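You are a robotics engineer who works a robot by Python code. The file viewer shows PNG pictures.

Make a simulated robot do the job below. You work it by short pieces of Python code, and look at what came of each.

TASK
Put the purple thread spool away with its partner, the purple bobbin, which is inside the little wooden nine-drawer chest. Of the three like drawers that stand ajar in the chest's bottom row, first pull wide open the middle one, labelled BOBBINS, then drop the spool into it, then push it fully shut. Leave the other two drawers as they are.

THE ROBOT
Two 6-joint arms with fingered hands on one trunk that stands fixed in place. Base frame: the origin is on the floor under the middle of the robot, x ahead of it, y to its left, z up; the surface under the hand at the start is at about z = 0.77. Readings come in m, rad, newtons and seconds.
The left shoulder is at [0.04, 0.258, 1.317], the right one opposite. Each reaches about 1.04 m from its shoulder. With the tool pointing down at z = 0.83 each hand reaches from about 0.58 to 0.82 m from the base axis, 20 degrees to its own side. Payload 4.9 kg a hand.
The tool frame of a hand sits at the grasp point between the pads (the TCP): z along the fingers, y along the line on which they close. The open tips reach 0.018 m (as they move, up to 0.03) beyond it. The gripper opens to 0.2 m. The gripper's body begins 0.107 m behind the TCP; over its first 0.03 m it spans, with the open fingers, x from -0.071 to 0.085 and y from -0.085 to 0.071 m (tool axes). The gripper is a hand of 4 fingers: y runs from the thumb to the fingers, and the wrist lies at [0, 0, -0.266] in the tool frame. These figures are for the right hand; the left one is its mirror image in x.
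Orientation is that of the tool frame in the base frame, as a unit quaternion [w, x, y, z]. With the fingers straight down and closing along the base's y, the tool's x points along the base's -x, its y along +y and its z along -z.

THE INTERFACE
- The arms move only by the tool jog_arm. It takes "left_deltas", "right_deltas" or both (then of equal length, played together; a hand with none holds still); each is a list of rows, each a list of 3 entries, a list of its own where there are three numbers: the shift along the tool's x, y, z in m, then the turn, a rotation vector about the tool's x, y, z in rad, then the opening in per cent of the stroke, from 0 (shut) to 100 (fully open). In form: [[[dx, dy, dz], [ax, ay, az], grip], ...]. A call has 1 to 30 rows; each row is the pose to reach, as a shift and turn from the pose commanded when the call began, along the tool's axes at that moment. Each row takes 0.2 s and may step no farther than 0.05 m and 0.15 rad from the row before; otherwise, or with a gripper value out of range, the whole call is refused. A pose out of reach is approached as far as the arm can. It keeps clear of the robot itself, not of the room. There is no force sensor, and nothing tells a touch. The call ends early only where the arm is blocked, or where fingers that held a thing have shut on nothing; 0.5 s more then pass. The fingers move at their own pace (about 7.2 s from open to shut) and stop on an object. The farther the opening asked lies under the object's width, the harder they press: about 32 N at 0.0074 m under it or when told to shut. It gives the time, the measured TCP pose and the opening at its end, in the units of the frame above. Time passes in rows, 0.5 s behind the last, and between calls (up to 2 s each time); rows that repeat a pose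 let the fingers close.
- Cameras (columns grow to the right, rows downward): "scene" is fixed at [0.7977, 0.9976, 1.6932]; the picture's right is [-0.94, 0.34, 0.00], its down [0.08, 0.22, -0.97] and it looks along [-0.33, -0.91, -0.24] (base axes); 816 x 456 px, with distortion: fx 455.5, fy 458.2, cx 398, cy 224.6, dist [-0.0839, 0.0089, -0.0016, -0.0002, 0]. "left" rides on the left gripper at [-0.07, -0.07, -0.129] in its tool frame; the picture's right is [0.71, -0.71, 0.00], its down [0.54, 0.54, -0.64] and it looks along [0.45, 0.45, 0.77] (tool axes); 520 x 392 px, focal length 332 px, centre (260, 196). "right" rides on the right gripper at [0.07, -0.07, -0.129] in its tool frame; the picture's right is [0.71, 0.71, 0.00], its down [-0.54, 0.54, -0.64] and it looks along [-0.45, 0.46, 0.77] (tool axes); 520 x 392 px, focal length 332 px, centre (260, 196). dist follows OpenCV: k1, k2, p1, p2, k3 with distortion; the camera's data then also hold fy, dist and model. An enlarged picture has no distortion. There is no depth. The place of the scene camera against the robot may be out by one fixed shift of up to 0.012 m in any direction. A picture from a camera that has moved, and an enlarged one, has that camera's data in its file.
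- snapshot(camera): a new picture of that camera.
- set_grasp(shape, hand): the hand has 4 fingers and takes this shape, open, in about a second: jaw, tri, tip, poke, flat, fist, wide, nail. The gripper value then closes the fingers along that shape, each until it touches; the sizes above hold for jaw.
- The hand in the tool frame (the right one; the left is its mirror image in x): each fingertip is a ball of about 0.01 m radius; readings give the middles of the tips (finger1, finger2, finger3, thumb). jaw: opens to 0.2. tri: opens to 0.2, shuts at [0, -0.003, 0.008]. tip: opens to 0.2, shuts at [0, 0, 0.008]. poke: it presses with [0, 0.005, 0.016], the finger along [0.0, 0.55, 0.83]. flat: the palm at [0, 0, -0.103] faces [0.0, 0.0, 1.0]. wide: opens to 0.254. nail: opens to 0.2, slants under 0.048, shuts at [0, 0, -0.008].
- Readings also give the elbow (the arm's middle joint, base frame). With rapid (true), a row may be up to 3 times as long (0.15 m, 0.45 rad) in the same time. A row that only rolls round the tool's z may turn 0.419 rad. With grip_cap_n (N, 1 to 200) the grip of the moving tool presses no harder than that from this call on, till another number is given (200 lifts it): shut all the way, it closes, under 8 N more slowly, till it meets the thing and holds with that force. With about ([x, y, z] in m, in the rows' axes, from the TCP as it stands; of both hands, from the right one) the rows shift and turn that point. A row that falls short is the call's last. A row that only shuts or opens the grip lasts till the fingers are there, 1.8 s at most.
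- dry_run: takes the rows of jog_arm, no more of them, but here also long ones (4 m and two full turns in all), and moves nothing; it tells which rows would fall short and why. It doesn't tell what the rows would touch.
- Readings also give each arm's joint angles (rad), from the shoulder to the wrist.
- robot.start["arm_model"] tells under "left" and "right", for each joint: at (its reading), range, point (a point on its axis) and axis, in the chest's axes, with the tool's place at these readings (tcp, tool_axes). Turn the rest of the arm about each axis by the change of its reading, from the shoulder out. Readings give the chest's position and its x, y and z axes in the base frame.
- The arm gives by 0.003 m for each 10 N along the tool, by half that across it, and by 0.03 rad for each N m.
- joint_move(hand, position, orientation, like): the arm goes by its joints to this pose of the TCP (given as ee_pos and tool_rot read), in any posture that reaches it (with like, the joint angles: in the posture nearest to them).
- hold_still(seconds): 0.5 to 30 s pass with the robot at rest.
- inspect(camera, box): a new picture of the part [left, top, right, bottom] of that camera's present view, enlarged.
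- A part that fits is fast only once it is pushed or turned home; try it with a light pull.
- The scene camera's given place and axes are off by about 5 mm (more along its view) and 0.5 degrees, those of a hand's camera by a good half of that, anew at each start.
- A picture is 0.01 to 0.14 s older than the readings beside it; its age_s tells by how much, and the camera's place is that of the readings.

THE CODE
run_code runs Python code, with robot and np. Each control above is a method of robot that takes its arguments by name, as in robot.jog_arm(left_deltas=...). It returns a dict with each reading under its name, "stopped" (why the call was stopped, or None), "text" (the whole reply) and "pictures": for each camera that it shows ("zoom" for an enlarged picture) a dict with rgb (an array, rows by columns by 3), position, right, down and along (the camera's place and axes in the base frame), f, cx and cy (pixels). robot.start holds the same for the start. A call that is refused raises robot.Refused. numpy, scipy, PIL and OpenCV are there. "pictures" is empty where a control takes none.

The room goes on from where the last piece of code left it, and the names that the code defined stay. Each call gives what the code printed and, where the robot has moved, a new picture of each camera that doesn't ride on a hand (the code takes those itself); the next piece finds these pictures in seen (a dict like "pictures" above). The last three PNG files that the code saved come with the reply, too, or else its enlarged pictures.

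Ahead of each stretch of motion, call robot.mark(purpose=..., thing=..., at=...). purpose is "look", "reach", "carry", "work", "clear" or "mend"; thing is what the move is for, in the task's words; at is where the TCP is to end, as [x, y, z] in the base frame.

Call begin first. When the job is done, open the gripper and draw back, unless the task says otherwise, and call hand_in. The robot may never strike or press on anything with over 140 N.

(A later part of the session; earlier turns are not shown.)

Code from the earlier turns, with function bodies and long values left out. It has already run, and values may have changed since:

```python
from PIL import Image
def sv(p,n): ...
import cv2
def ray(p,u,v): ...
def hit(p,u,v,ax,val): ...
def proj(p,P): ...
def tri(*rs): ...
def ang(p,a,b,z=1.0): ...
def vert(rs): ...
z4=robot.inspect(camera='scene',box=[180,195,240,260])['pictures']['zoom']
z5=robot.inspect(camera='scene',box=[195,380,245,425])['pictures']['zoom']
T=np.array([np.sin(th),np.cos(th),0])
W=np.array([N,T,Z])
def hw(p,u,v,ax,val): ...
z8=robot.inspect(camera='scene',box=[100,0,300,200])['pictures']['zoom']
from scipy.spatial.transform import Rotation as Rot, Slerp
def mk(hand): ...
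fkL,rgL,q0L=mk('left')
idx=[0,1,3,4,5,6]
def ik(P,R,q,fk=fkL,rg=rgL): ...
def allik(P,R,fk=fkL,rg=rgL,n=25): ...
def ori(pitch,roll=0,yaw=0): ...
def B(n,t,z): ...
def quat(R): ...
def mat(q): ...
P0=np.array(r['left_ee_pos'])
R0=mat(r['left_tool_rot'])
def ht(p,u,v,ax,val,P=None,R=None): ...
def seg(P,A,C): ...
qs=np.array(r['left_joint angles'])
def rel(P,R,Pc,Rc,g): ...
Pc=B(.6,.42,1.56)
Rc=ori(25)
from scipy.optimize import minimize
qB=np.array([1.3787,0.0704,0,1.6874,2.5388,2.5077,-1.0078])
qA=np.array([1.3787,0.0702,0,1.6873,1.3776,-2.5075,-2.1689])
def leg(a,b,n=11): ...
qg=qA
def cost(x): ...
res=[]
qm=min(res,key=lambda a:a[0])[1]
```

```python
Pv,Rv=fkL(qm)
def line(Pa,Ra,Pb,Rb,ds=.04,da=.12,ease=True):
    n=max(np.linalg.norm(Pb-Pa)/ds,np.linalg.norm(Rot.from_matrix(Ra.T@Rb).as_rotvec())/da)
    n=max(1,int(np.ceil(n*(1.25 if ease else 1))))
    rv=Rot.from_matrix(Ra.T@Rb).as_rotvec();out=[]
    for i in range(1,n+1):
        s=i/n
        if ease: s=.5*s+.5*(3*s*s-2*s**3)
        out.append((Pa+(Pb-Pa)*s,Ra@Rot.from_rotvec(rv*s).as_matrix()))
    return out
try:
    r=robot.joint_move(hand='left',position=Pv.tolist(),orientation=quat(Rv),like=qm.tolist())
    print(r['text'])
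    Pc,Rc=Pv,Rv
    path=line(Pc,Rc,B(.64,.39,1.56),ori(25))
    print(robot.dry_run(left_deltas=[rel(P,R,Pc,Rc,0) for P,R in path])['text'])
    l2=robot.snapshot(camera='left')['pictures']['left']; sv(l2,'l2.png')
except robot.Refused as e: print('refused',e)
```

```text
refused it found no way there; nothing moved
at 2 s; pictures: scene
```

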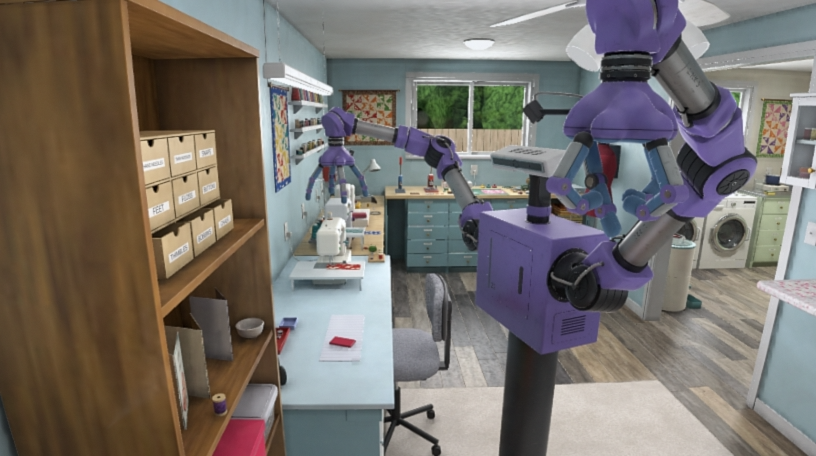

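```python
def jpath(qa,qb,ds=.045,da=.14):
    S=np.linspace(0,1,201);F=[fkL(qa+(qb-qa)*s) for s in S]
    c=np.r_[0,np.cumsum([max(np.linalg.norm(F[i+1][0]-F[i][0])/ds,np.linalg.norm(cv2.Rodrigues(F[i][1].T@F[i+1][1])[0])/da) for i in range(200)])]
    n=int(np.ceil(c[-1]));ss=np.interp(np.arange(1,n+1)*c[-1]/n,c,S)
    return [fkL(qa+(qb-qa)*s) for s in ss],[qa+(qb-qa)*s for s in ss]
pa,qq=jpath(qs,qm,da=.145)
print(len(pa))
for i,q in enumerate(qq): print(i+1,q)
d=robot.dry_run(left_deltas=[rel(P,R,P0,R0,0) for P,R in pa[:30]]);print(d['text']);print(d.keys())
```

```text
30
1 [ 0.2444  2.4672  0.      1.2645 -1.8096  2.6535 -2.9958]
2 [ 0.2789  2.4118  0.      1.2855 -1.706   2.5216 -2.9811]
3 [ 0.3126  2.3579  0.      1.3059 -1.605   2.3929 -2.9667]
4 [ 0.3455  2.3051  0.      1.3259 -1.5062  2.2671 -2.9526]
5 [ 0.3777  2.2534  0.      1.3454 -1.4094  2.1437 -2.9388]
6 [ 0.4094  2.2025  0.      1.3647 -1.3141  2.0224 -2.9252]
7 [ 0.4407  2.1523  0.      1.3837 -1.2201  1.9027 -2.9118]
8 [ 0.4717  2.1027  0.      1.4025 -1.1272  1.7843 -2.8986]
9 [ 0.5024  2.0534  0.      1.4211 -1.035   1.6669 -2.8854]
10 [ 0.5329  2.0044  0.      1.4397 -0.9432  1.55   -2.8724]
11 [ 0.5634  1.9555  0.      1.4582 -0.8517  1.4335 -2.8593]
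12 [ 0.5939  1.9067  0.      1.4767 -0.7602  1.3169 -2.8463]
13 [ 0.6245  1.8576  0.      1.4953 -0.6684  1.2    -2.8332]
14 [ 0.6552  1.8083  0.      1.5139 -0.576   1.0824 -2.82  ]
15 [ 0.6862  1.7586  0.      1.5328 -0.4829  0.9638 -2.8068]
16 [ 0.7176  1.7083  0.      1.5518 -0.3888  0.8439 -2.7934]
17 [ 0.7493  1.6573  0.      1.5711 -0.2933  0.7223 -2.7797]
18 [ 0.7817  1.6055  0.      1.5907 -0.1963  0.5987 -2.7659]
19 [ 0.8146  1.5526  0.      1.6107 -0.0973  0.4726 -2.7518]
20 [ 0.8484  1.4985  0.      1.6312  0.004   0.3437 -2.7374]
21 [ 0.8829  1.443   0.      1.6522  0.1079  0.2113 -2.7226]
22 [ 0.9185  1.3859  0.      1.6738  0.2148  0.0752 -2.7073]
23 [ 0.9553  1.327   0.      1.6961  0.3251 -0.0653 -2.6916]
24 [ 0.9933  1.266   0.      1.7192  0.4393 -0.2107 -2.6753]
25 [ 1.0327  1.2028  0.      1.7431  0.5576 -0.3614 -2.6585]
26 [ 1.0735  1.1373  0.      1.7679  0.6803 -0.5176 -2.641 ]
27 [ 1.1159  1.0694  0.      1.7936  0.8073 -0.6795 -2.6229]
28 [ 1.1595  0.9994  0.      1.8201  0.9384 -0.8464 -2.6042]
29 [ 1.203   0.9297  0.      1.8465  1.069  -1.0128 -2.5856]
30 [ 1.2427  0.866   0.      1.8707  1.1883 -1.1646 -2.5686]
every row is in reach
left fingertips at the last pose, as now bent (base frame): [[0.564, 0.477, 1.751], [0.574, 0.442, 1.722], [0.553, 0.413, 1.751], [0.598, 0.438, 1.764]]
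dict_keys(['stopped', 'text', 'every row is in reach', 'left fingertips at the last pose, as now bent (base frame)', 'pictures'])
at 2 s; pictures: scene
```

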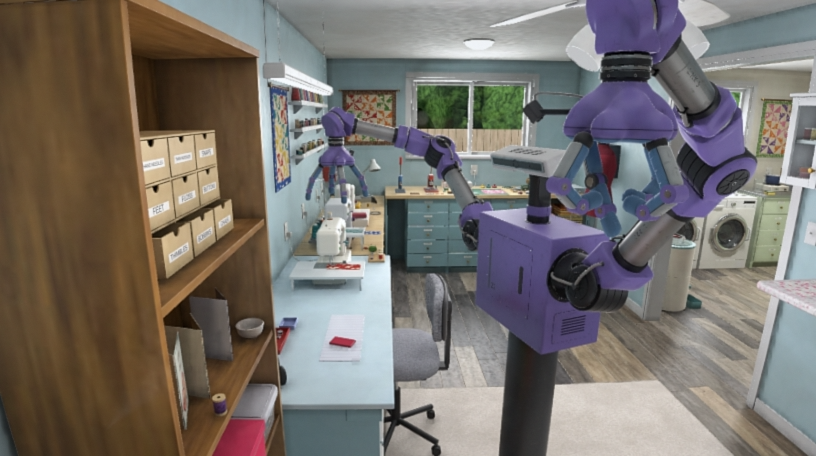

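```python
sel=[1,3,5,7,9,11]+list(range(12,26))+[27,29]
rows=[pa[i] for i in sel]+[(B(.64,.39,1.56),ori(25)),(B(.83,.267,1.51),ori(35)),(B(.83,.267,1.51),ori(35,45))]
print(len(rows))
print(robot.dry_run(left_deltas=[rel(P,R,P0,R0,0) for P,R in rows])['text'])
print(allik(Pv,Rv,n=40))
```

```text
25
left hand would fall short: row 25 (row 25: joint 6 at its end (1 is at the shoulder); short by 0.001 m and 0.384 rad; another posture of the arm reaches the last pose)
left fingertips at the last pose, as now bent (base frame): [[0.864, 0.017, 1.549], [0.841, 0.025, 1.509], [0.824, -0.018, 1.512], [0.875, -0.008, 1.503]]
[array([ 0.4141,  2.2749,  0.    ,  1.8705, -0.4315, -0.262 , -0.2432]), array([0.4141, 2.2749, 0.    , 1.8708, 2.5801, 0.2621, 2.7651]), array([ 1.2427,  0.866 ,  0.    ,  1.8707,  1.1882, -1.1646, -2.5686]), array([ 1.2426,  0.8664,  0.    ,  1.8707, -2.5891,  1.1644, -0.0633])]
at 2 s; pictures: scene
```

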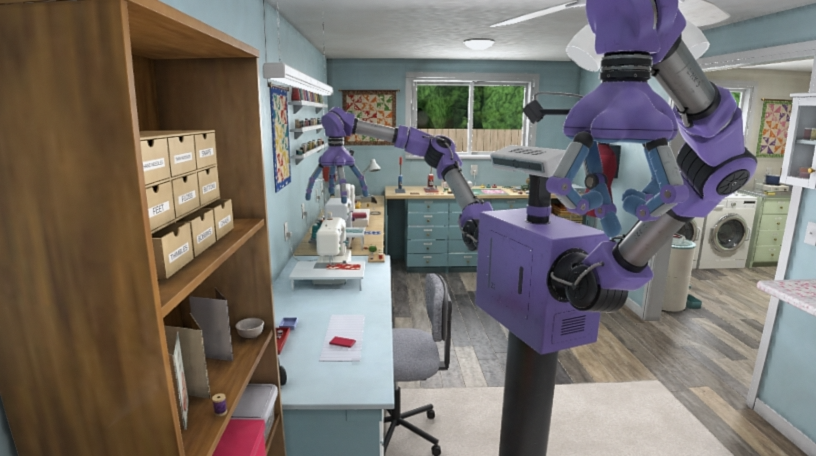

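```python
Pg,Rg=B(.66,.38,1.56),ori(25)
qg,_=ik(Pg,Rg,qA)
def bez(c1,c2,s): return (1-s)**3*qs+3*s*(1-s)**2*c1+3*s*s*(1-s)*c2+s**3*qg
def unp(x):
    c1=np.zeros(7);c2=np.zeros(7);c1[idx]=x[:6];c2[idx]=x[6:];return c1,c2
def stats(x,n=15):
    Q=np.array([bez(*unp(x),s) for s in np.linspace(0,1,n)]);F=[fkL(q) for q in Q]
    dL=np.array([np.linalg.norm(F[i+1][0]-F[i][0]) for i in range(n-1)])
    dA=np.array([np.linalg.norm(cv2.Rodrigues(F[i][1].T@F[i+1][1])[0]) for i in range(n-1)])
    dQ=np.linalg.norm(np.diff(Q,axis=0),axis=1)
    return dL,dA,dQ,Q
def cost(x):
    dL,dA,dQ,Q=stats(x)
    return 14*((dL**2).sum()+.04*(dA**2).sum()+.05*(dQ**2).sum())+5*(np.maximum(0,Q[:,3]-2.0)**2).sum()
x0=np.r_[(qs+(qg-qs)/3)[idx],(qs+(qg-qs)*2/3)[idx]]
s=minimize(cost,x0,bounds=[(a+.1,b-.1) for a,b in rgL[idx]]*2,method='L-BFGS-B',options=dict(maxiter=80))
xb=s.x;dL,dA,dQ,Q=stats(xb,201);print(dL.sum(),dA.sum(),dQ.sum())
c=np.r_[0,np.cumsum(np.maximum(dL/.04,dA/.145))];n=int(np.ceil(c[-1]))
ss=np.interp(np.arange(1,n+1)*c[-1]/n,c,np.linspace(0,1,201))
qq=[bez(*unp(xb),s) for s in ss];pa=[fkL(q) for q in qq]
for i,q in enumerate(qq): print(i,q,W@pa[i][0])
k=next(i for i,q in enumerate(qq) if q[1]<1.571)
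sel=sorted(set(list(range(1,n,3))+list(range(k-5,min(n,k+9)))+[n-1]))
rows=[pa[i] for i in sel]+[(B(.83,.267,1.51),ori(35)),(B(.83,.267,1.51),ori(35,45))]
print(len(rows));print(robot.dry_run(left_deltas=[rel(P,R,P0,R0,0) for P,R in rows])['text'])
print(robot.dry_run(left_deltas=[rel(P,R,P0,R0,0) for P,R in pa[:30]])['text'])
```

```text
0.7576786469386649 4.244380969591008 6.900298196037409
0 [ 0.2207  2.4683  0.      1.2296 -1.7248  2.6455 -2.9078] [0.1579 0.6495 1.5502]
1 [ 0.2325  2.4079  0.      1.2261 -1.5543  2.5074 -2.8224] [0.1766 0.6542 1.541 ]
2 [ 0.2446  2.3439  0.      1.2305 -1.4009  2.3736 -2.7514] [0.1976 0.6582 1.5319]
3 [ 0.257   2.2769  0.      1.2411 -1.2615  2.2431 -2.6924] [0.22   0.661  1.5238]
4 [ 0.2699  2.2072  0.      1.2569 -1.1337  2.115  -2.6433] [0.2433 0.6624 1.5174]
5 [ 0.2833  2.1351  0.      1.277  -1.0156  1.9883 -2.6026] [0.267  0.6627 1.5131]
6 [ 0.2975  2.0606  0.      1.3007 -0.9055  1.8622 -2.569 ] [0.2905 0.662  1.5111]
7 [ 0.3126  1.9837  0.      1.3276 -0.8022  1.736  -2.5417] [0.3134 0.6609 1.5114]
8 [ 0.3286  1.9043  0.      1.3573 -0.7047  1.6089 -2.5199] [0.3354 0.6595 1.5139]
9 [ 0.3459  1.8224  0.      1.3894 -0.6119  1.4802 -2.5031] [0.3563 0.6585 1.5185]
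10 [ 0.3644  1.7378  0.      1.4237 -0.5232  1.3491 -2.4906] [0.376  0.658  1.5247]
11 [ 0.3846  1.6501  0.      1.46   -0.4377  1.2146 -2.4822] [0.3943 0.6584 1.5323]
12 [ 0.4067  1.5592  0.      1.498  -0.3548  1.0759 -2.4774] [0.4115 0.6598 1.5405]
13 [ 0.431   1.4645  0.      1.5375 -0.2737  0.9317 -2.476 ] [0.4277 0.6623 1.549 ]
14 [ 0.4581  1.3656  0.      1.5784 -0.1938  0.7808 -2.4777] [0.4433 0.6656 1.5572]
15 [ 0.4884  1.262   0.      1.6202 -0.1143  0.6214 -2.4823] [0.4587 0.6695 1.5643]
16 [ 0.5227  1.153   0.      1.6625 -0.0344  0.4516 -2.4894] [0.4746 0.6732 1.5699]
17 [ 0.562   1.0382  0.      1.7046  0.0468  0.2692 -2.4986] [0.4916 0.6758 1.5735]
18 [ 0.6075  0.9171  0.      1.7452  0.1303  0.0718 -2.5093] [0.5107 0.6755 1.5747]
19 [ 0.6601  0.7905  0.      1.7823  0.2168 -0.1422 -2.5204] [0.5324 0.6704 1.5734]
20 [ 0.7208  0.6607  0.      1.813   0.3063 -0.3721 -2.5303] [0.557 0.658 1.57 ]
21 [ 0.789   0.5324  0.      1.8336  0.3978 -0.6134 -2.5367] [0.5833 0.6366 1.5655]
22 [ 0.8612  0.4143  0.      1.8409  0.4873 -0.852  -2.5375] [0.6085 0.607  1.5612]
23 [ 0.9313  0.3145  0.      1.8354  0.5694 -1.0706 -2.5324] [0.6292 0.5737 1.558 ]
24 [ 1.0018  0.2275  0.      1.8186  0.6484 -1.2787 -2.5213] [0.6456 0.5379 1.5557]
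25 [ 1.0754  0.149   0.      1.7901  0.7286 -1.4856 -2.5036] [0.6577 0.5004 1.5544]
26 [ 1.1549  0.0771  0.      1.7479  0.8133 -1.6984 -2.4776] [0.6652 0.4624 1.5538]
27 [ 1.2362  0.0157  0.      1.6936  0.899  -1.9066 -2.444 ] [0.6676 0.4283 1.5543]
28 [ 1.319  -0.0354  0.      1.6278  0.9857 -2.1097 -2.403 ] [0.6655 0.4004 1.5561]
29 [ 1.404  -0.0769  0.      1.5503  1.0746 -2.3097 -2.354 ] [0.66 0.38 1.56]
22
left hand would fall short: row 22 (row 22: joint 6 at its end (1 is at the shoulder); short by 0.001 m and 0.384 rad; another posture of the arm reaches the last pose)
left fingertips at the last pose, as now bent (base frame): [[0.864, 0.017, 1.549], [0.841, 0.025, 1.509], [0.824, -0.018, 1.512], [0.875, -0.008, 1.503]]
every row is in reach
left fingertips at the last pose, as now bent (base frame): [[0.726, 0.193, 1.575], [0.705, 0.165, 1.544], [0.705, 0.131, 1.575], [0.75, 0.15, 1.552]]
at 2 s; pictures: scene
```

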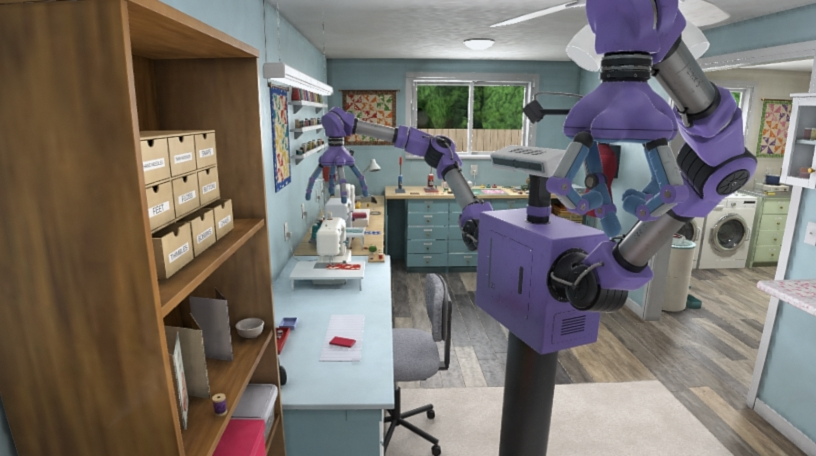

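```python
robot.mark(purpose='reach',thing='middle drawer labelled BOBBINS',at=B(.843,.267,1.475).tolist())
r=robot.jog_arm(left_deltas=[rel(P,R,P0,R0,100) for P,R in pa]);print(r['text'])
Pc,Rc=pa[-1]
def show(r):
    P=np.array(r['left_ee_pos']);R=mat(r['left_tool_rot'])
    print('stopped',r['stopped'],'tcp',W@P,'err',W@(P-Pc),'roterr',Rot.from_matrix(Rc.T@R).as_rotvec(),'w',r['left_gripper_width'])
    print(' tips',r['left_fingertips'],'\n q',r['left_joint angles'])
    print(' tips wall',np.array([W@(P+R@np.array(t)) for t in r['left_fingertips']]).round(4).tolist())
show(r);r2=r
l2=robot.snapshot(camera='left')['pictures']['left']; sv(l2,'l2.png')
```

```text
clock: 8.1
left_ee_pos: [0.7477, 0.1521, 1.5599]
left_tool_rot: [0.315, -0.491, 0.685, -0.436]
left_gripper_width: 0.0
left_shape: poke
left_fingertips: [[-0.0347, -0.0003, -0.0391], [0.0, 0.0339, -0.0384], [0.0343, 0.0009, -0.0393], [0.0001, -0.0002, 0.008]]
left_joint angles: [1.403, -0.072, 0.0, 1.55, 1.077, -2.306, -2.363]
left_elbow: [0.4098, 0.234, 1.2873]
right_ee_pos: [0.4323, -0.6613, 1.406]
right_tool_rot: [0.0, 0.0, 1.0, 0.0]
right_gripper_width: 0.2
right_shape: jaw
right_fingertips: [[0.1094, -0.0001, 0.0076], [0.0001, 0.1085, 0.007], [-0.1098, -0.0002, 0.0082], [0.0003, -0.1104, 0.0084]]
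right_joint angles: [0.017, 2.281, 0.0, 1.243, -1.709, 2.262, 0.501]
right_elbow: [0.0656, -0.5402, 1.5604]
left joints allow a turn about the tool's z of: [0.524, -5.236]
chest position: [0.0004, 0.001, 1.317]
chest axes: [[1.0, 0.0001, -0.0001], [-0.0001, 1.0, -0.0002], [0.0001, 0.0002, 1.0]]
stopped None tcp [0.6601 0.3826 1.5599] err [ 0.0001  0.0026 -0.0001] roterr [ 0.0016 -0.0013  0.0032] w 0.0
 tips [[-0.0347, -0.0003, -0.0391], [0.0, 0.0339, -0.0384], [0.0343, 0.0009, -0.0393], [0.0001, -0.0002, 0.008]] 
 q [1.403, -0.072, 0.0, 1.55, 1.077, -2.306, -2.363]
 tips wall [[0.6248, 0.4173, 1.5768], [0.611, 0.3827, 1.5453], [0.6241, 0.3483, 1.5755], [0.6675, 0.3826, 1.5567]]
at 8 s; pictures: scene, l2.png
```

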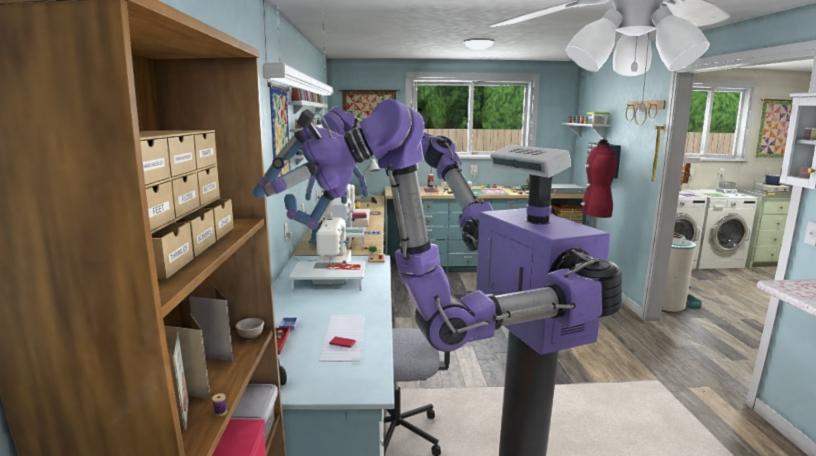

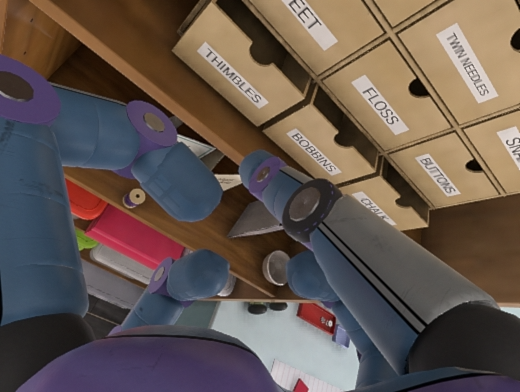

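```python
a1=robot.inspect(camera='left',box=[255,70,415,190])['pictures']['zoom']
a2=robot.inspect(camera='left',box=[95,165,183,231])['pictures']['zoom']
a3=robot.inspect(camera='scene',box=[235,130,345,230])['pictures']['zoom']
def sv2(p,n,k=2): 
    im=Image.fromarray(np.asarray(p['rgb']).astype(np.uint8));im.resize((im.width*k,im.height*k),Image.BICUBIC).save(n)
sv2(a1,'a1.png');sv2(a2,'a2.png')
P=np.array(r['left_ee_pos']);R=mat(r['left_tool_rot'])
im=np.ascontiguousarray(a3['rgb']).copy()
for t in r['left_fingertips']:
    uv=proj(a3,P+R@np.array(t));print(uv);cv2.circle(im,tuple(int(round(x)) for x in uv),3,(255,0,0),-1)
Image.fromarray(im).save('a3.png')
```

```text
[362.756  236.8841]
[421.8357 301.491 ]
[402.9698 215.1681]
[278.9002 274.0193]
at 8 s; pictures: a1.png, a2.png, a3.png
```

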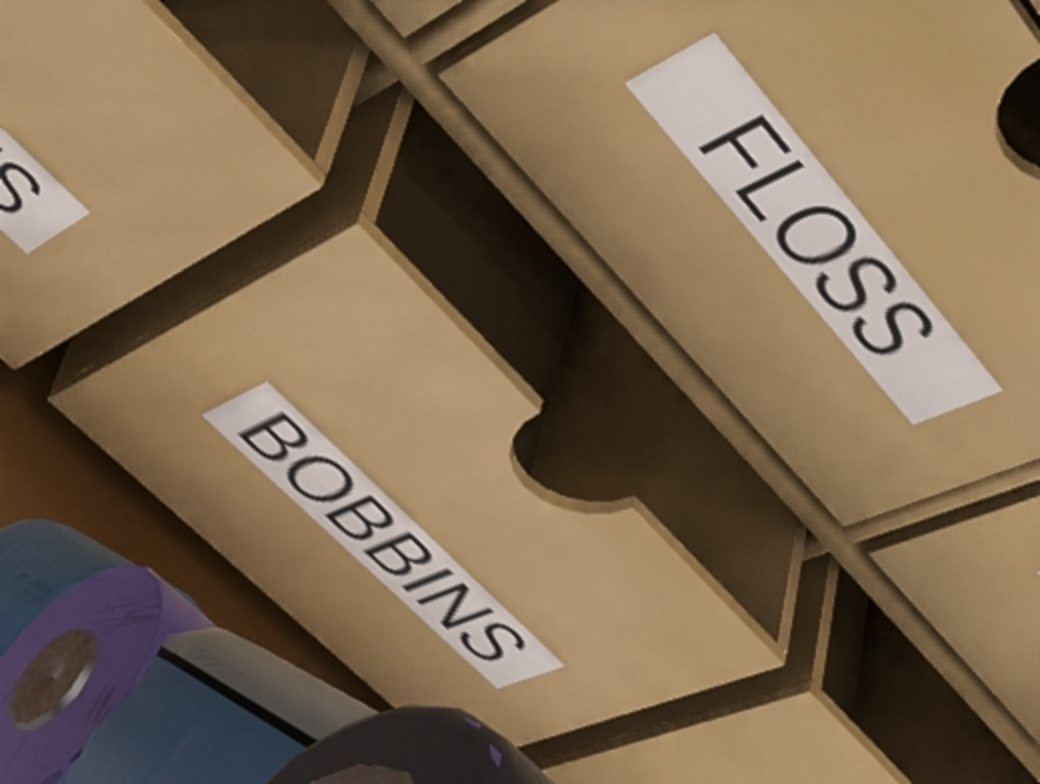

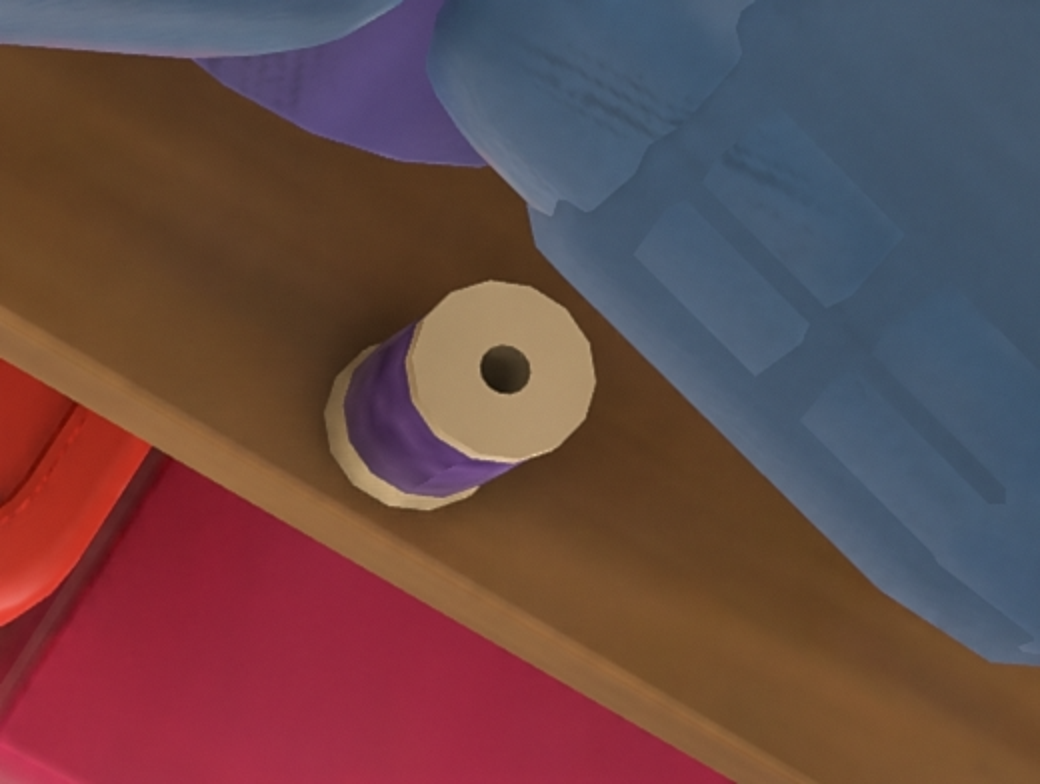

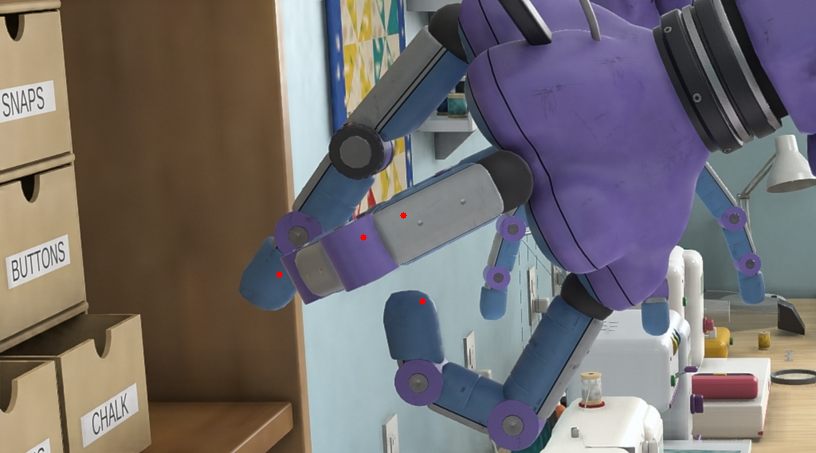

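```python
tw=[W@(P+R@np.array(t)) for t in r['left_fingertips']]
print(tw[3]-hw(a3,264,287,1,tw[3][1]),tw[1]-hw(a3,409,315,1,tw[1][1]))
dS=W.T@np.array([-.006,0,.0058])
def cs(p):
    q=dict(p);q['position']=np.array(p['position'])+dS;return q
def triw(*rs):
    P,e=tri(*rs);return W@P,np.array(e)
for nm,a,b in [('TL',(273,183),(361,221)),('TR',(430,102),(783,666)),('BL',(302,431),(49,400)),('nL',(340,150),(537,414)),('nR',(373,131),(634,506)),('chestL',(162,184),(402,92)),
               ('labTL',(313,287),(267,381)),('labBL',(319,339),(203,416)),('labTR',(422,220),(565,665)),('labBR',(427,267),(499,688)),('flossBL',(164,159),(438,75)),('flossBR',(333,77),(843,527))]:
    print(nm,*triw(ray(cs(z4),*a),ray(a1,b[0]/2,b[1]/2)))
print('spool top',*triw(ray(cs(z5),399,171),ray(a2,505/2,369/2)))
print('spool bot',*triw(ray(cs(z5),415,328),ray(a2,412/2,424/2)))
```

```text
[-0.0063 -0.      0.0053] [-0.0055  0.      0.0056]
TL [0.8254 0.3182 1.4893] [0.0015 0.0015]
TR [0.8249 0.2009 1.4883] [0.0014 0.0014]
BL [0.8254 0.3181 1.4151] [0.0012 0.0012]
nL [0.8247 0.2727 1.4885] [0.0016 0.0016]
nR [0.8251 0.247  1.4889] [0.0013 0.0013]
chestL [0.857  0.3179 1.4888] [0.0018 0.0018]
labTL [0.8248 0.3014 1.4539] [0.0014 0.0014]
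labBL [0.8249 0.3009 1.438 ] [0.0013 0.0013]
labTR [0.8246 0.218  1.4536] [0.001 0.001]
labBR [0.8247 0.2177 1.438 ] [0.001 0.001]
flossBL [0.8558 0.3176 1.4962] [0.0017 0.0017]
flossBR [0.8553 0.2001 1.4962] [0.0016 0.0016]
spool top [0.8038 0.34   1.1029] [0.0001 0.0001]
spool bot [0.8043 0.3398 1.0614] [0.0001 0.0001]
at 8 s; pictures: none, as the robot has not moved
```

```python
def go(path,g,**kw):
    global Pc,Rc,r
    gs=g if hasattr(g,'__len__') else [g]*len(path)
    r=robot.jog_arm(left_deltas=[rel(P,R,Pc,Rc,float(x)) for (P,R),x in zip(path,gs)],**kw)
    Pc,Rc=path[-1];show(r);return r
def dry(path,g=100): print(robot.dry_run(left_deltas=[rel(P,R,Pc,Rc,g) for P,R in path])['text'])
Pc=Pc+.002*T
Rh=ori(37)
def tipP(n,t,z,R): return B(n,t,z)-R@np.array([0,0,.008])
path=line(Pc,Rc,tipP(.826,.26,1.512,Rh),Rh,ds=.03)
d=robot.dry_run(left_deltas=[rel(P,R,Pc,Rc,100) for P,R in path+[(tipP(.841,.26,1.472,Rh),Rh),(tipP(.74,.26,1.472,Rh),Rh),(tipP(.73,.26,1.52,Rh),Rh)]]);print(d['text'])
if 'every row' in d['text']:
    go(path,100);r3=r
    l3=robot.snapshot(camera='left')['pictures']['left']; sv2(l3,'l3.png')
    b1=robot.inspect(camera='scene',box=[180,185,240,250])['pictures']['zoom']; sv(b1,'b1.png')
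```

```text
every row is in reach
left fingertips at the last pose, as now bent (base frame): [[0.75, 0.057, 1.547], [0.72, 0.031, 1.52], [0.728, -0.007, 1.547], [0.775, 0.013, 1.519]]
stopped None tcp [0.8181 0.2599 1.5182] err [-0.0015 -0.0001  0.0014] roterr [ 0.0011 -0.0024  0.0019] w 0.0
 tips [[-0.0347, -0.0003, -0.0391], [0.0, 0.0339, -0.0384], [0.0343, 0.0009, -0.0393], [0.0001, -0.0002, 0.008]] 
 q [1.712, -0.302, 0.0, 0.723, 0.614, -1.815, -2.557]
 tips wall [[0.787, 0.2945, 1.542], [0.7671, 0.2599, 1.5142], [0.7862, 0.2255, 1.541], [0.8246, 0.2598, 1.5136]]
at 10 s; pictures: scene, l3.png, b1.png
```

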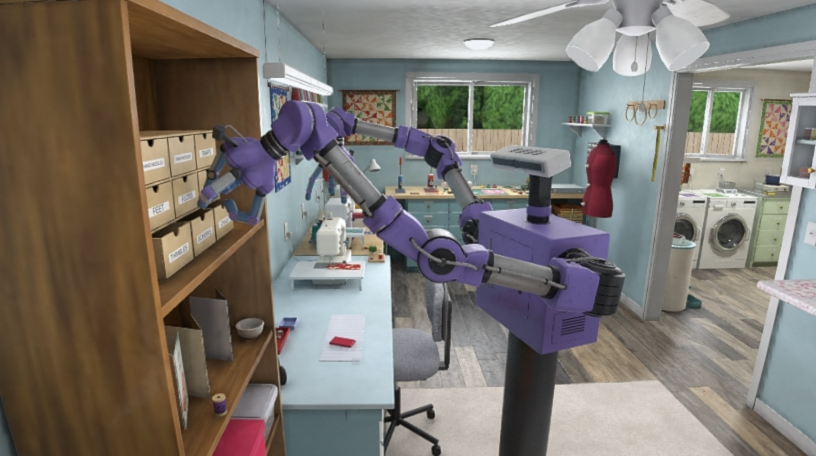

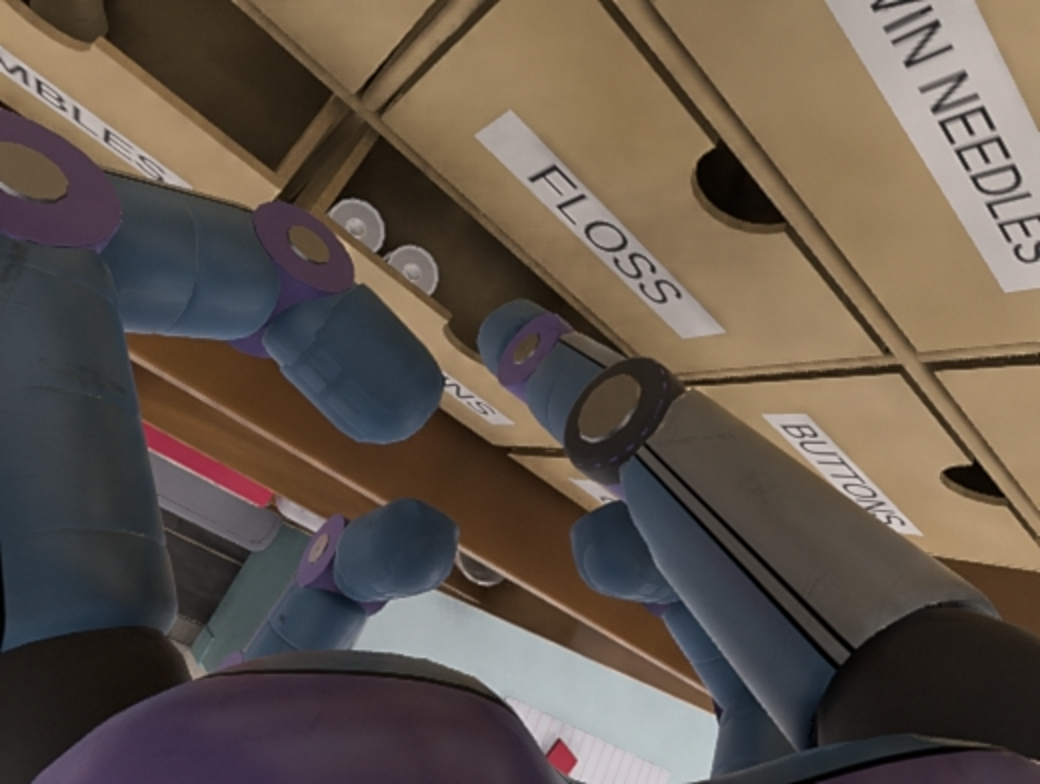

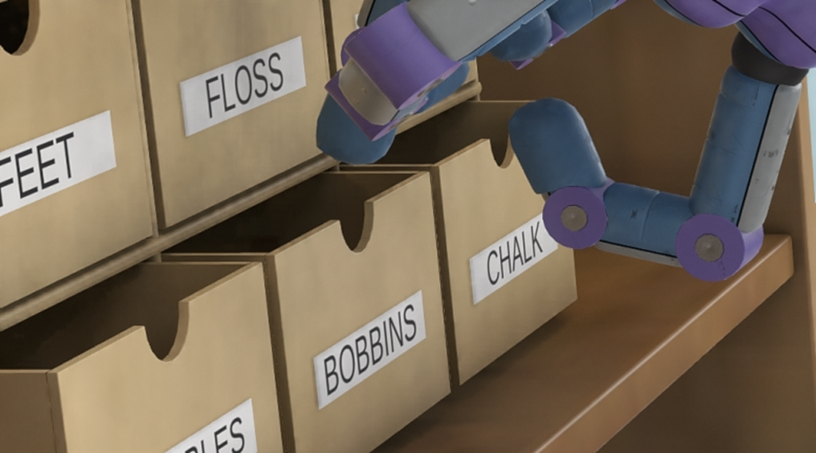

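```python
for nm,a,b in [('flossTL',(714,33),(510,109)),('flossBL',(625,84),(474,136)),('flossTR',(1003,390),(725,331)),('flossBR',(914,425),(688,339)),('drawerBL',(438,75),(381,119)),('nL',(537,414),(442,328)),('labTR',(565,665),(514,423))]:
    print(nm,*triw(ray(a1,a[0]/2,a[1]/2),ray(l3,b[0]/2,b[1]/2)))
print('nL scene+l3',*triw(ray(cs(b1),339,220),ray(l3,221,164)))
print('thumb scene',hw(cs(b1),355,128,1,.26),'thumb both',*triw(ray(cs(b1),355,128),ray(l3,523/2,343/2)))
print('notch scene',hw(cs(b1),339,220,1,.2725),hw(cs(b1),372,201,1,.2475),hw(cs(b1),357,251,1,.26),'chest',hw(cs(b1),160,254,1,.318))
b2=robot.inspect(camera='left',box=[150,80,290,200])['pictures']['zoom']; sv2(b2,'b2.png')
b3=robot.inspect(camera='scene',box=[130,115,220,160])['pictures']['zoom']; sv(b3,'b3.png')
print('bookcase back',hw(cs(z8),314,143,1,-.05))
```

```text
flossTL [0.8613 0.2975 1.5303] [0.0008 0.0008]
flossBL [0.8612 0.2974 1.5143] [0.0008 0.0008]
flossTR [0.8626 0.2108 1.5293] [0.0008 0.0008]
flossBR [0.8648 0.208  1.5119] [0.0002 0.0002]
drawerBL [0.8621 0.3148 1.4906] [0.0007 0.0007]
nL [0.829  0.269  1.4833] [0.0003 0.0003]
labTR [0.8317 0.212  1.4462] [0.001 0.001]
nL scene+l3 [0.8266 0.2714 1.4893] [0.0001 0.0001]
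thumb scene [0.8236 0.26   1.5153] thumb both [0.8247 0.2602 1.5156] [0.0011 0.0011]
notch scene [0.8261 0.2725 1.4896] [0.826  0.2475 1.4899] [0.8269 0.26   1.477 ] chest [0.8586 0.318  1.4901]
bookcase back [ 1.0451 -0.05    1.8401]
at 10 s; pictures: b2.png, b3.png
```

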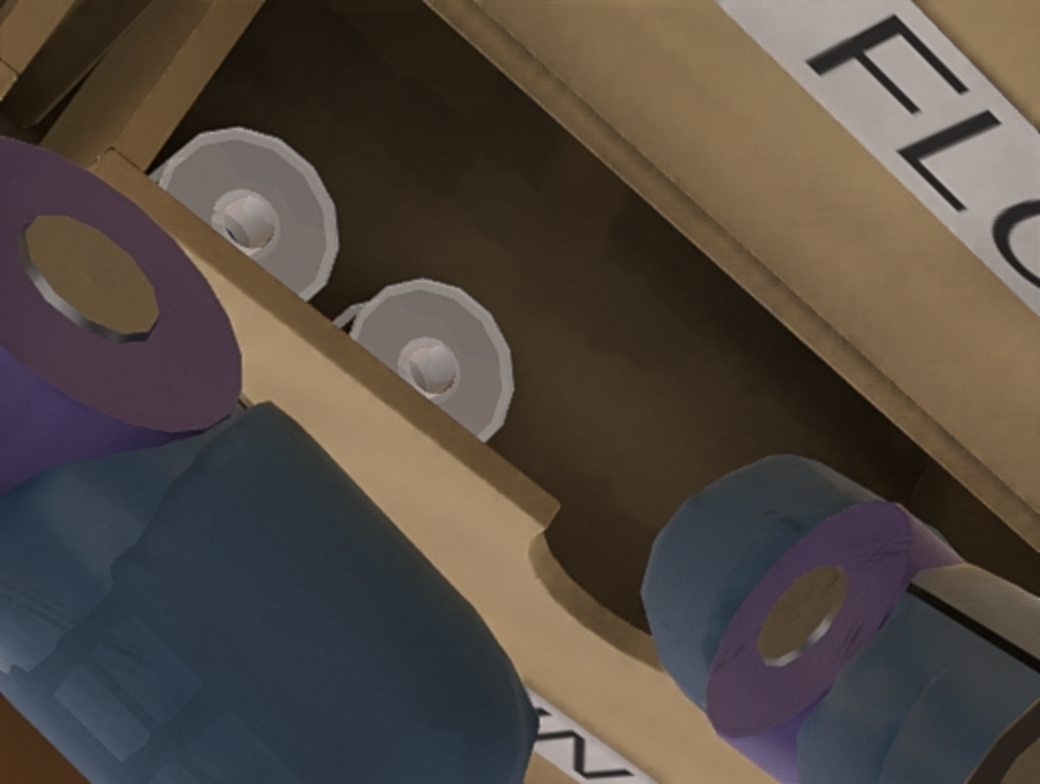

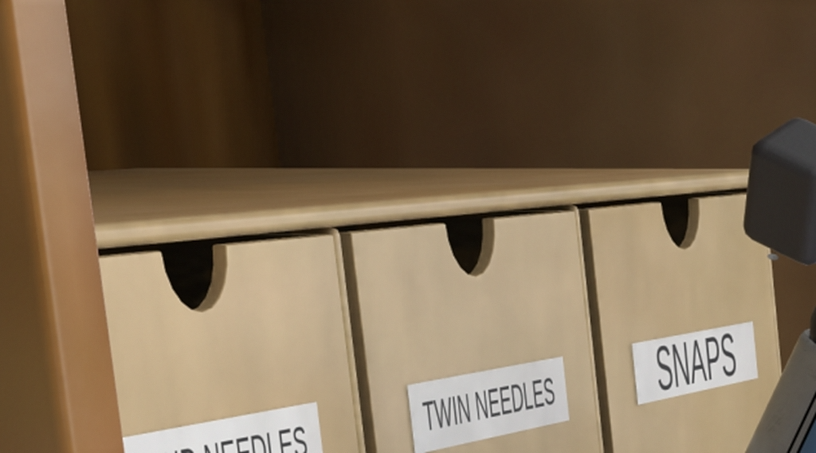

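```python
b4=robot.inspect(camera='scene',box=[132,122,176,142])['pictures']['zoom']; sv(b4,'b4.png')
for u in (90,140,200,270): print(u,hw(cs(b3),u,168,1,.066))
for u in (100,200,300,400,500): print(u,hw(cs(b4),u,200,1,.066))
```

```text
90 [1.0474 0.066  1.66  ]
140 [1.0333 0.066  1.66  ]
200 [1.0164 0.066  1.66  ]
270 [0.9967 0.066  1.6599]
100 [1.0626 0.066  1.6618]
200 [1.0455 0.066  1.6618]
300 [1.0284 0.066  1.6618]
400 [1.0113 0.066  1.6618]
500 [0.9942 0.066  1.6617]
at 10 s; pictures: b4.png
```

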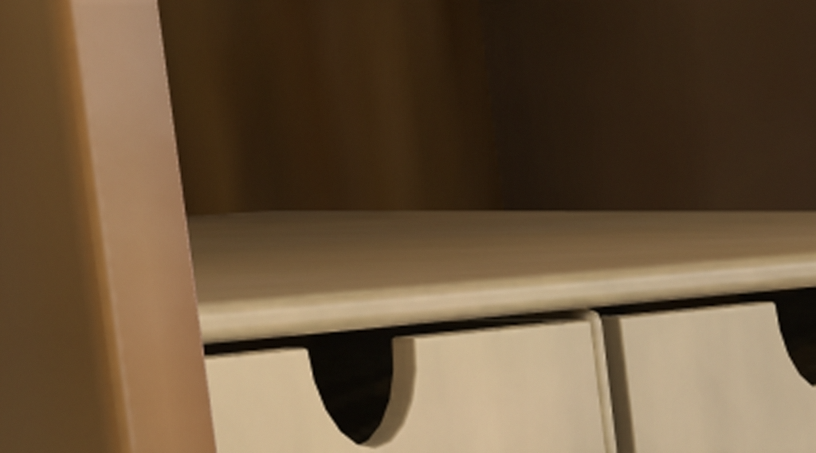

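```python
path=[(tipP(n,.2595,z,Rh),Rh) for n,z in [(.833,1.505),(.840,1.494),(.844,1.482),(.8455,1.473),(.846,1.469)]]
robot.mark(purpose='reach',thing='middle drawer labelled BOBBINS',at=path[-1][0].tolist())
go(path,100)
l4=robot.snapshot(camera='left')['pictures']['left']; sv2(l4,'l4.png')
c1=robot.inspect(camera='scene',box=[180,185,240,250])['pictures']['zoom']; sv(c1,'c1.png')
```

```text
stopped None tcp [0.8406 0.259  1.4728] err [ 0.001  -0.0005 -0.001 ] roterr [ 0.0017 -0.0012 -0.0018] w 0.0
 tips [[-0.0347, -0.0003, -0.0391], [0.0, 0.0339, -0.0384], [0.0343, 0.0009, -0.0393], [0.0001, -0.0002, 0.008]] 
 q [1.625, -0.316, 0.0, 0.75, 0.55, -1.737, -2.602]
 tips wall [[0.8094, 0.2937, 1.4965], [0.7895, 0.2589, 1.4687], [0.8087, 0.2247, 1.4957], [0.8471, 0.259, 1.4682]]
at 12 s; pictures: scene, l4.png, c1.png
```

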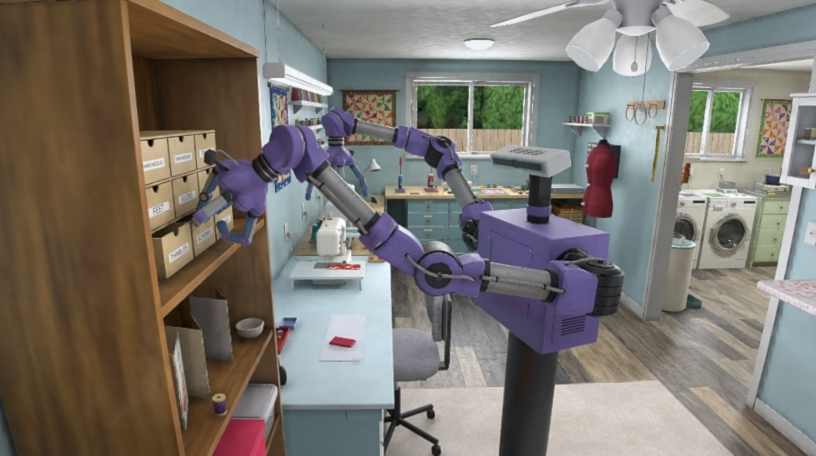

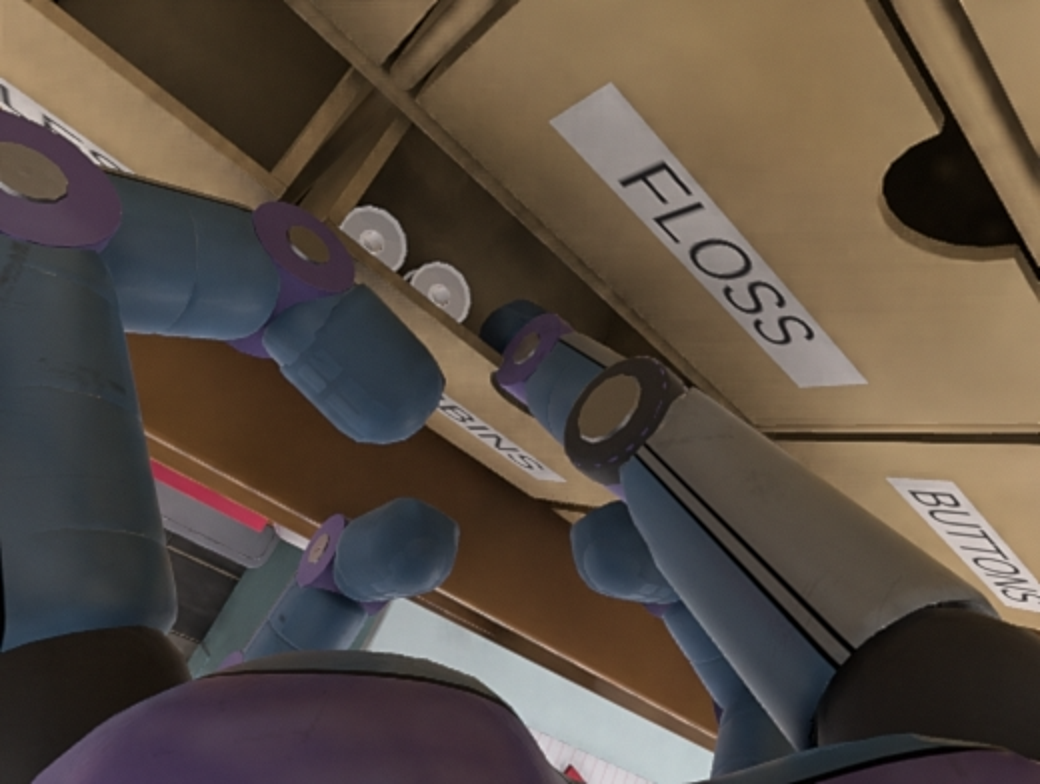

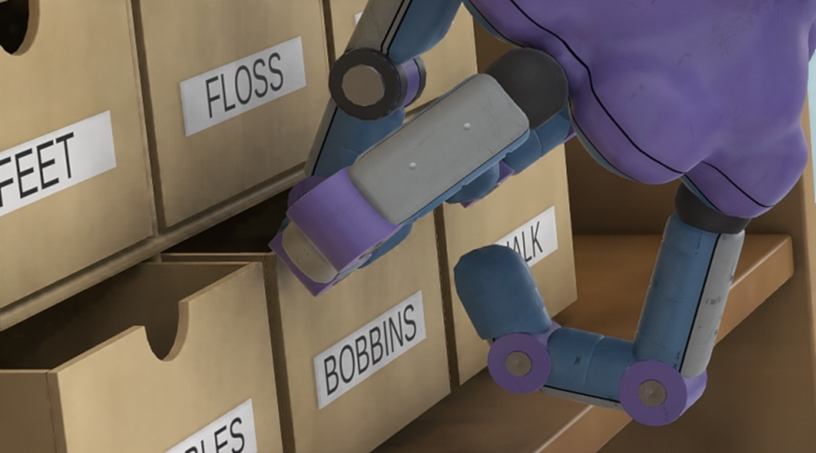

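```python
Pt=tipP(.774,.2597,1.470,Rh)
robot.mark(purpose='work',thing='middle drawer labelled BOBBINS',at=Pt.tolist())
go(line(Pc,Rc,Pt,Rh,ds=.009),100)
l5=robot.snapshot(camera='left')['pictures']['left']; sv2(l5,'l5.png')
c2=robot.inspect(camera='scene',box=[170,180,260,265])['pictures']['zoom']; sv(c2,'c2.png')
```

```text
stopped None tcp [0.7684 0.2586 1.4754] err [ 0.0007 -0.0011  0.0006] roterr [ 0.005  -0.0021 -0.0026] w 0.0
 tips [[-0.0347, -0.0003, -0.0391], [0.0, 0.0339, -0.0384], [0.0343, 0.0009, -0.0393], [0.0001, -0.0002, 0.008]] 
 q [1.44, -0.349, 0.0, 1.178, 0.667, -2.093, -2.457]
 tips wall [[0.7371, 0.2932, 1.499], [0.7173, 0.2584, 1.4712], [0.7364, 0.2242, 1.4982], [0.7749, 0.2585, 1.4708]]
at 14 s; pictures: scene, l5.png, c2.png
```

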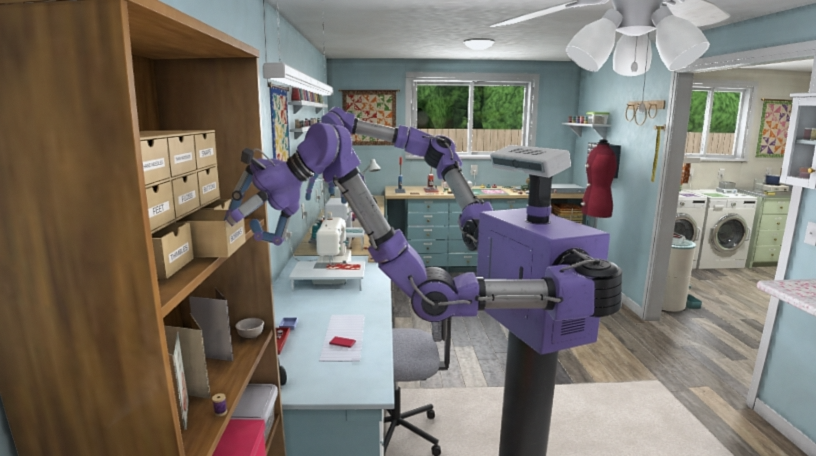

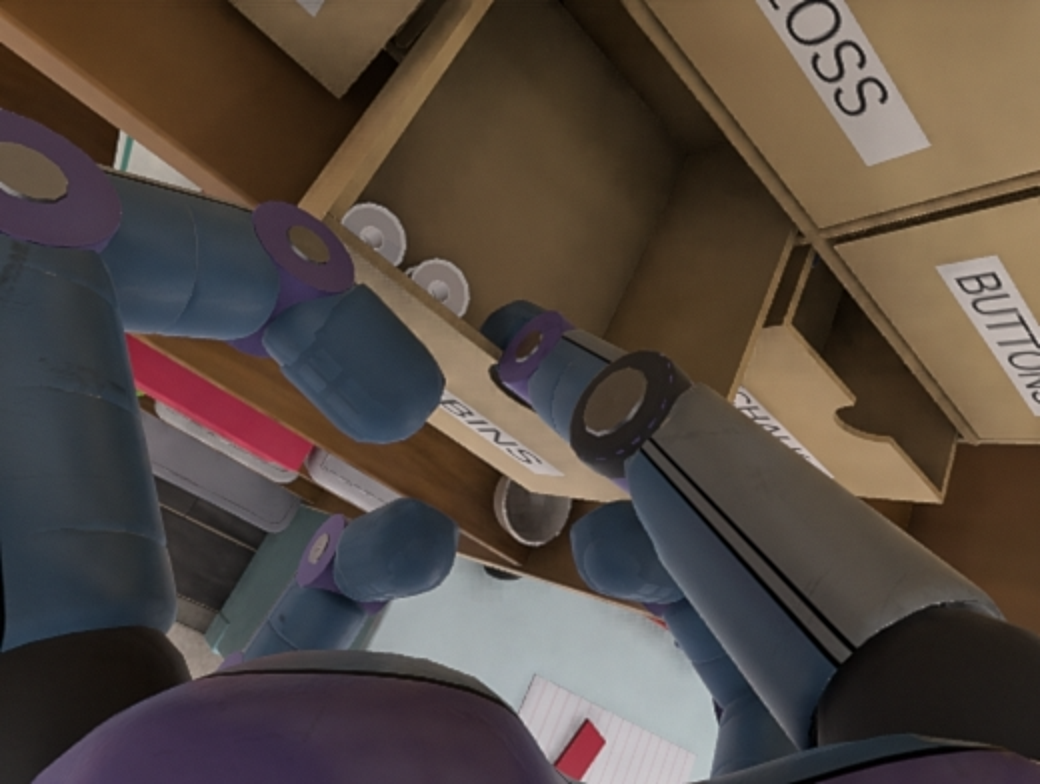

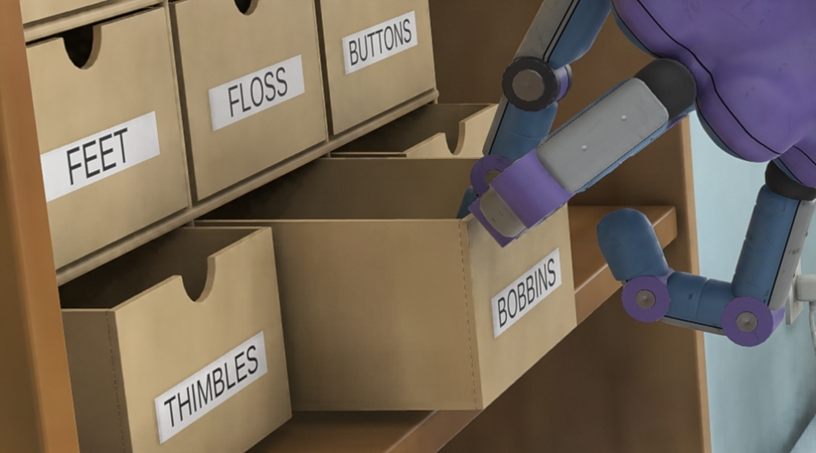

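```python
print('front',hw(cs(c2),468,219,1,.318),hw(cs(c2),484,409,1,.318),'chest',hw(cs(c2),195,220,1,.318),'thimble front',hw(cs(c2),271,227,1,.328))
print('back corner floor',hw(l5,343,77.5,2,1.4175),hw(l5,343,77.5,1,.204),'back line',hw(l5,280,1,2,1.4175))
print('bobbins',hw(l5,374/2,236/2,2,1.429),hw(l5,440/2,290/2,2,1.429))
c3=robot.inspect(camera='left',box=[160,90,320,210])['pictures']['zoom']; sv2(c3,'c3.png')
dry([(tipP(.75,.2597,1.47,Rh),Rh),(tipP(.73,.2597,1.47,Rh),Rh)])
```

```text
front [0.7562 0.318  1.4903] [0.7569 0.318  1.4152] chest [0.8579 0.318  1.4904] thimble front [0.8254 0.328  1.49  ]
back corner floor [0.9199 0.2039 1.4175] [0.9198 0.204  1.4176] back line [0.9211 0.284  1.4175]
bobbins [0.7918 0.2958 1.429 ] [0.7916 0.271  1.429 ]
every row is in reach
left fingertips at the last pose, as now bent (base frame): [[0.75, 0.057, 1.497], [0.72, 0.031, 1.47], [0.728, -0.008, 1.497], [0.775, 0.012, 1.469]]
at 14 s; pictures: scene, c3.png
```

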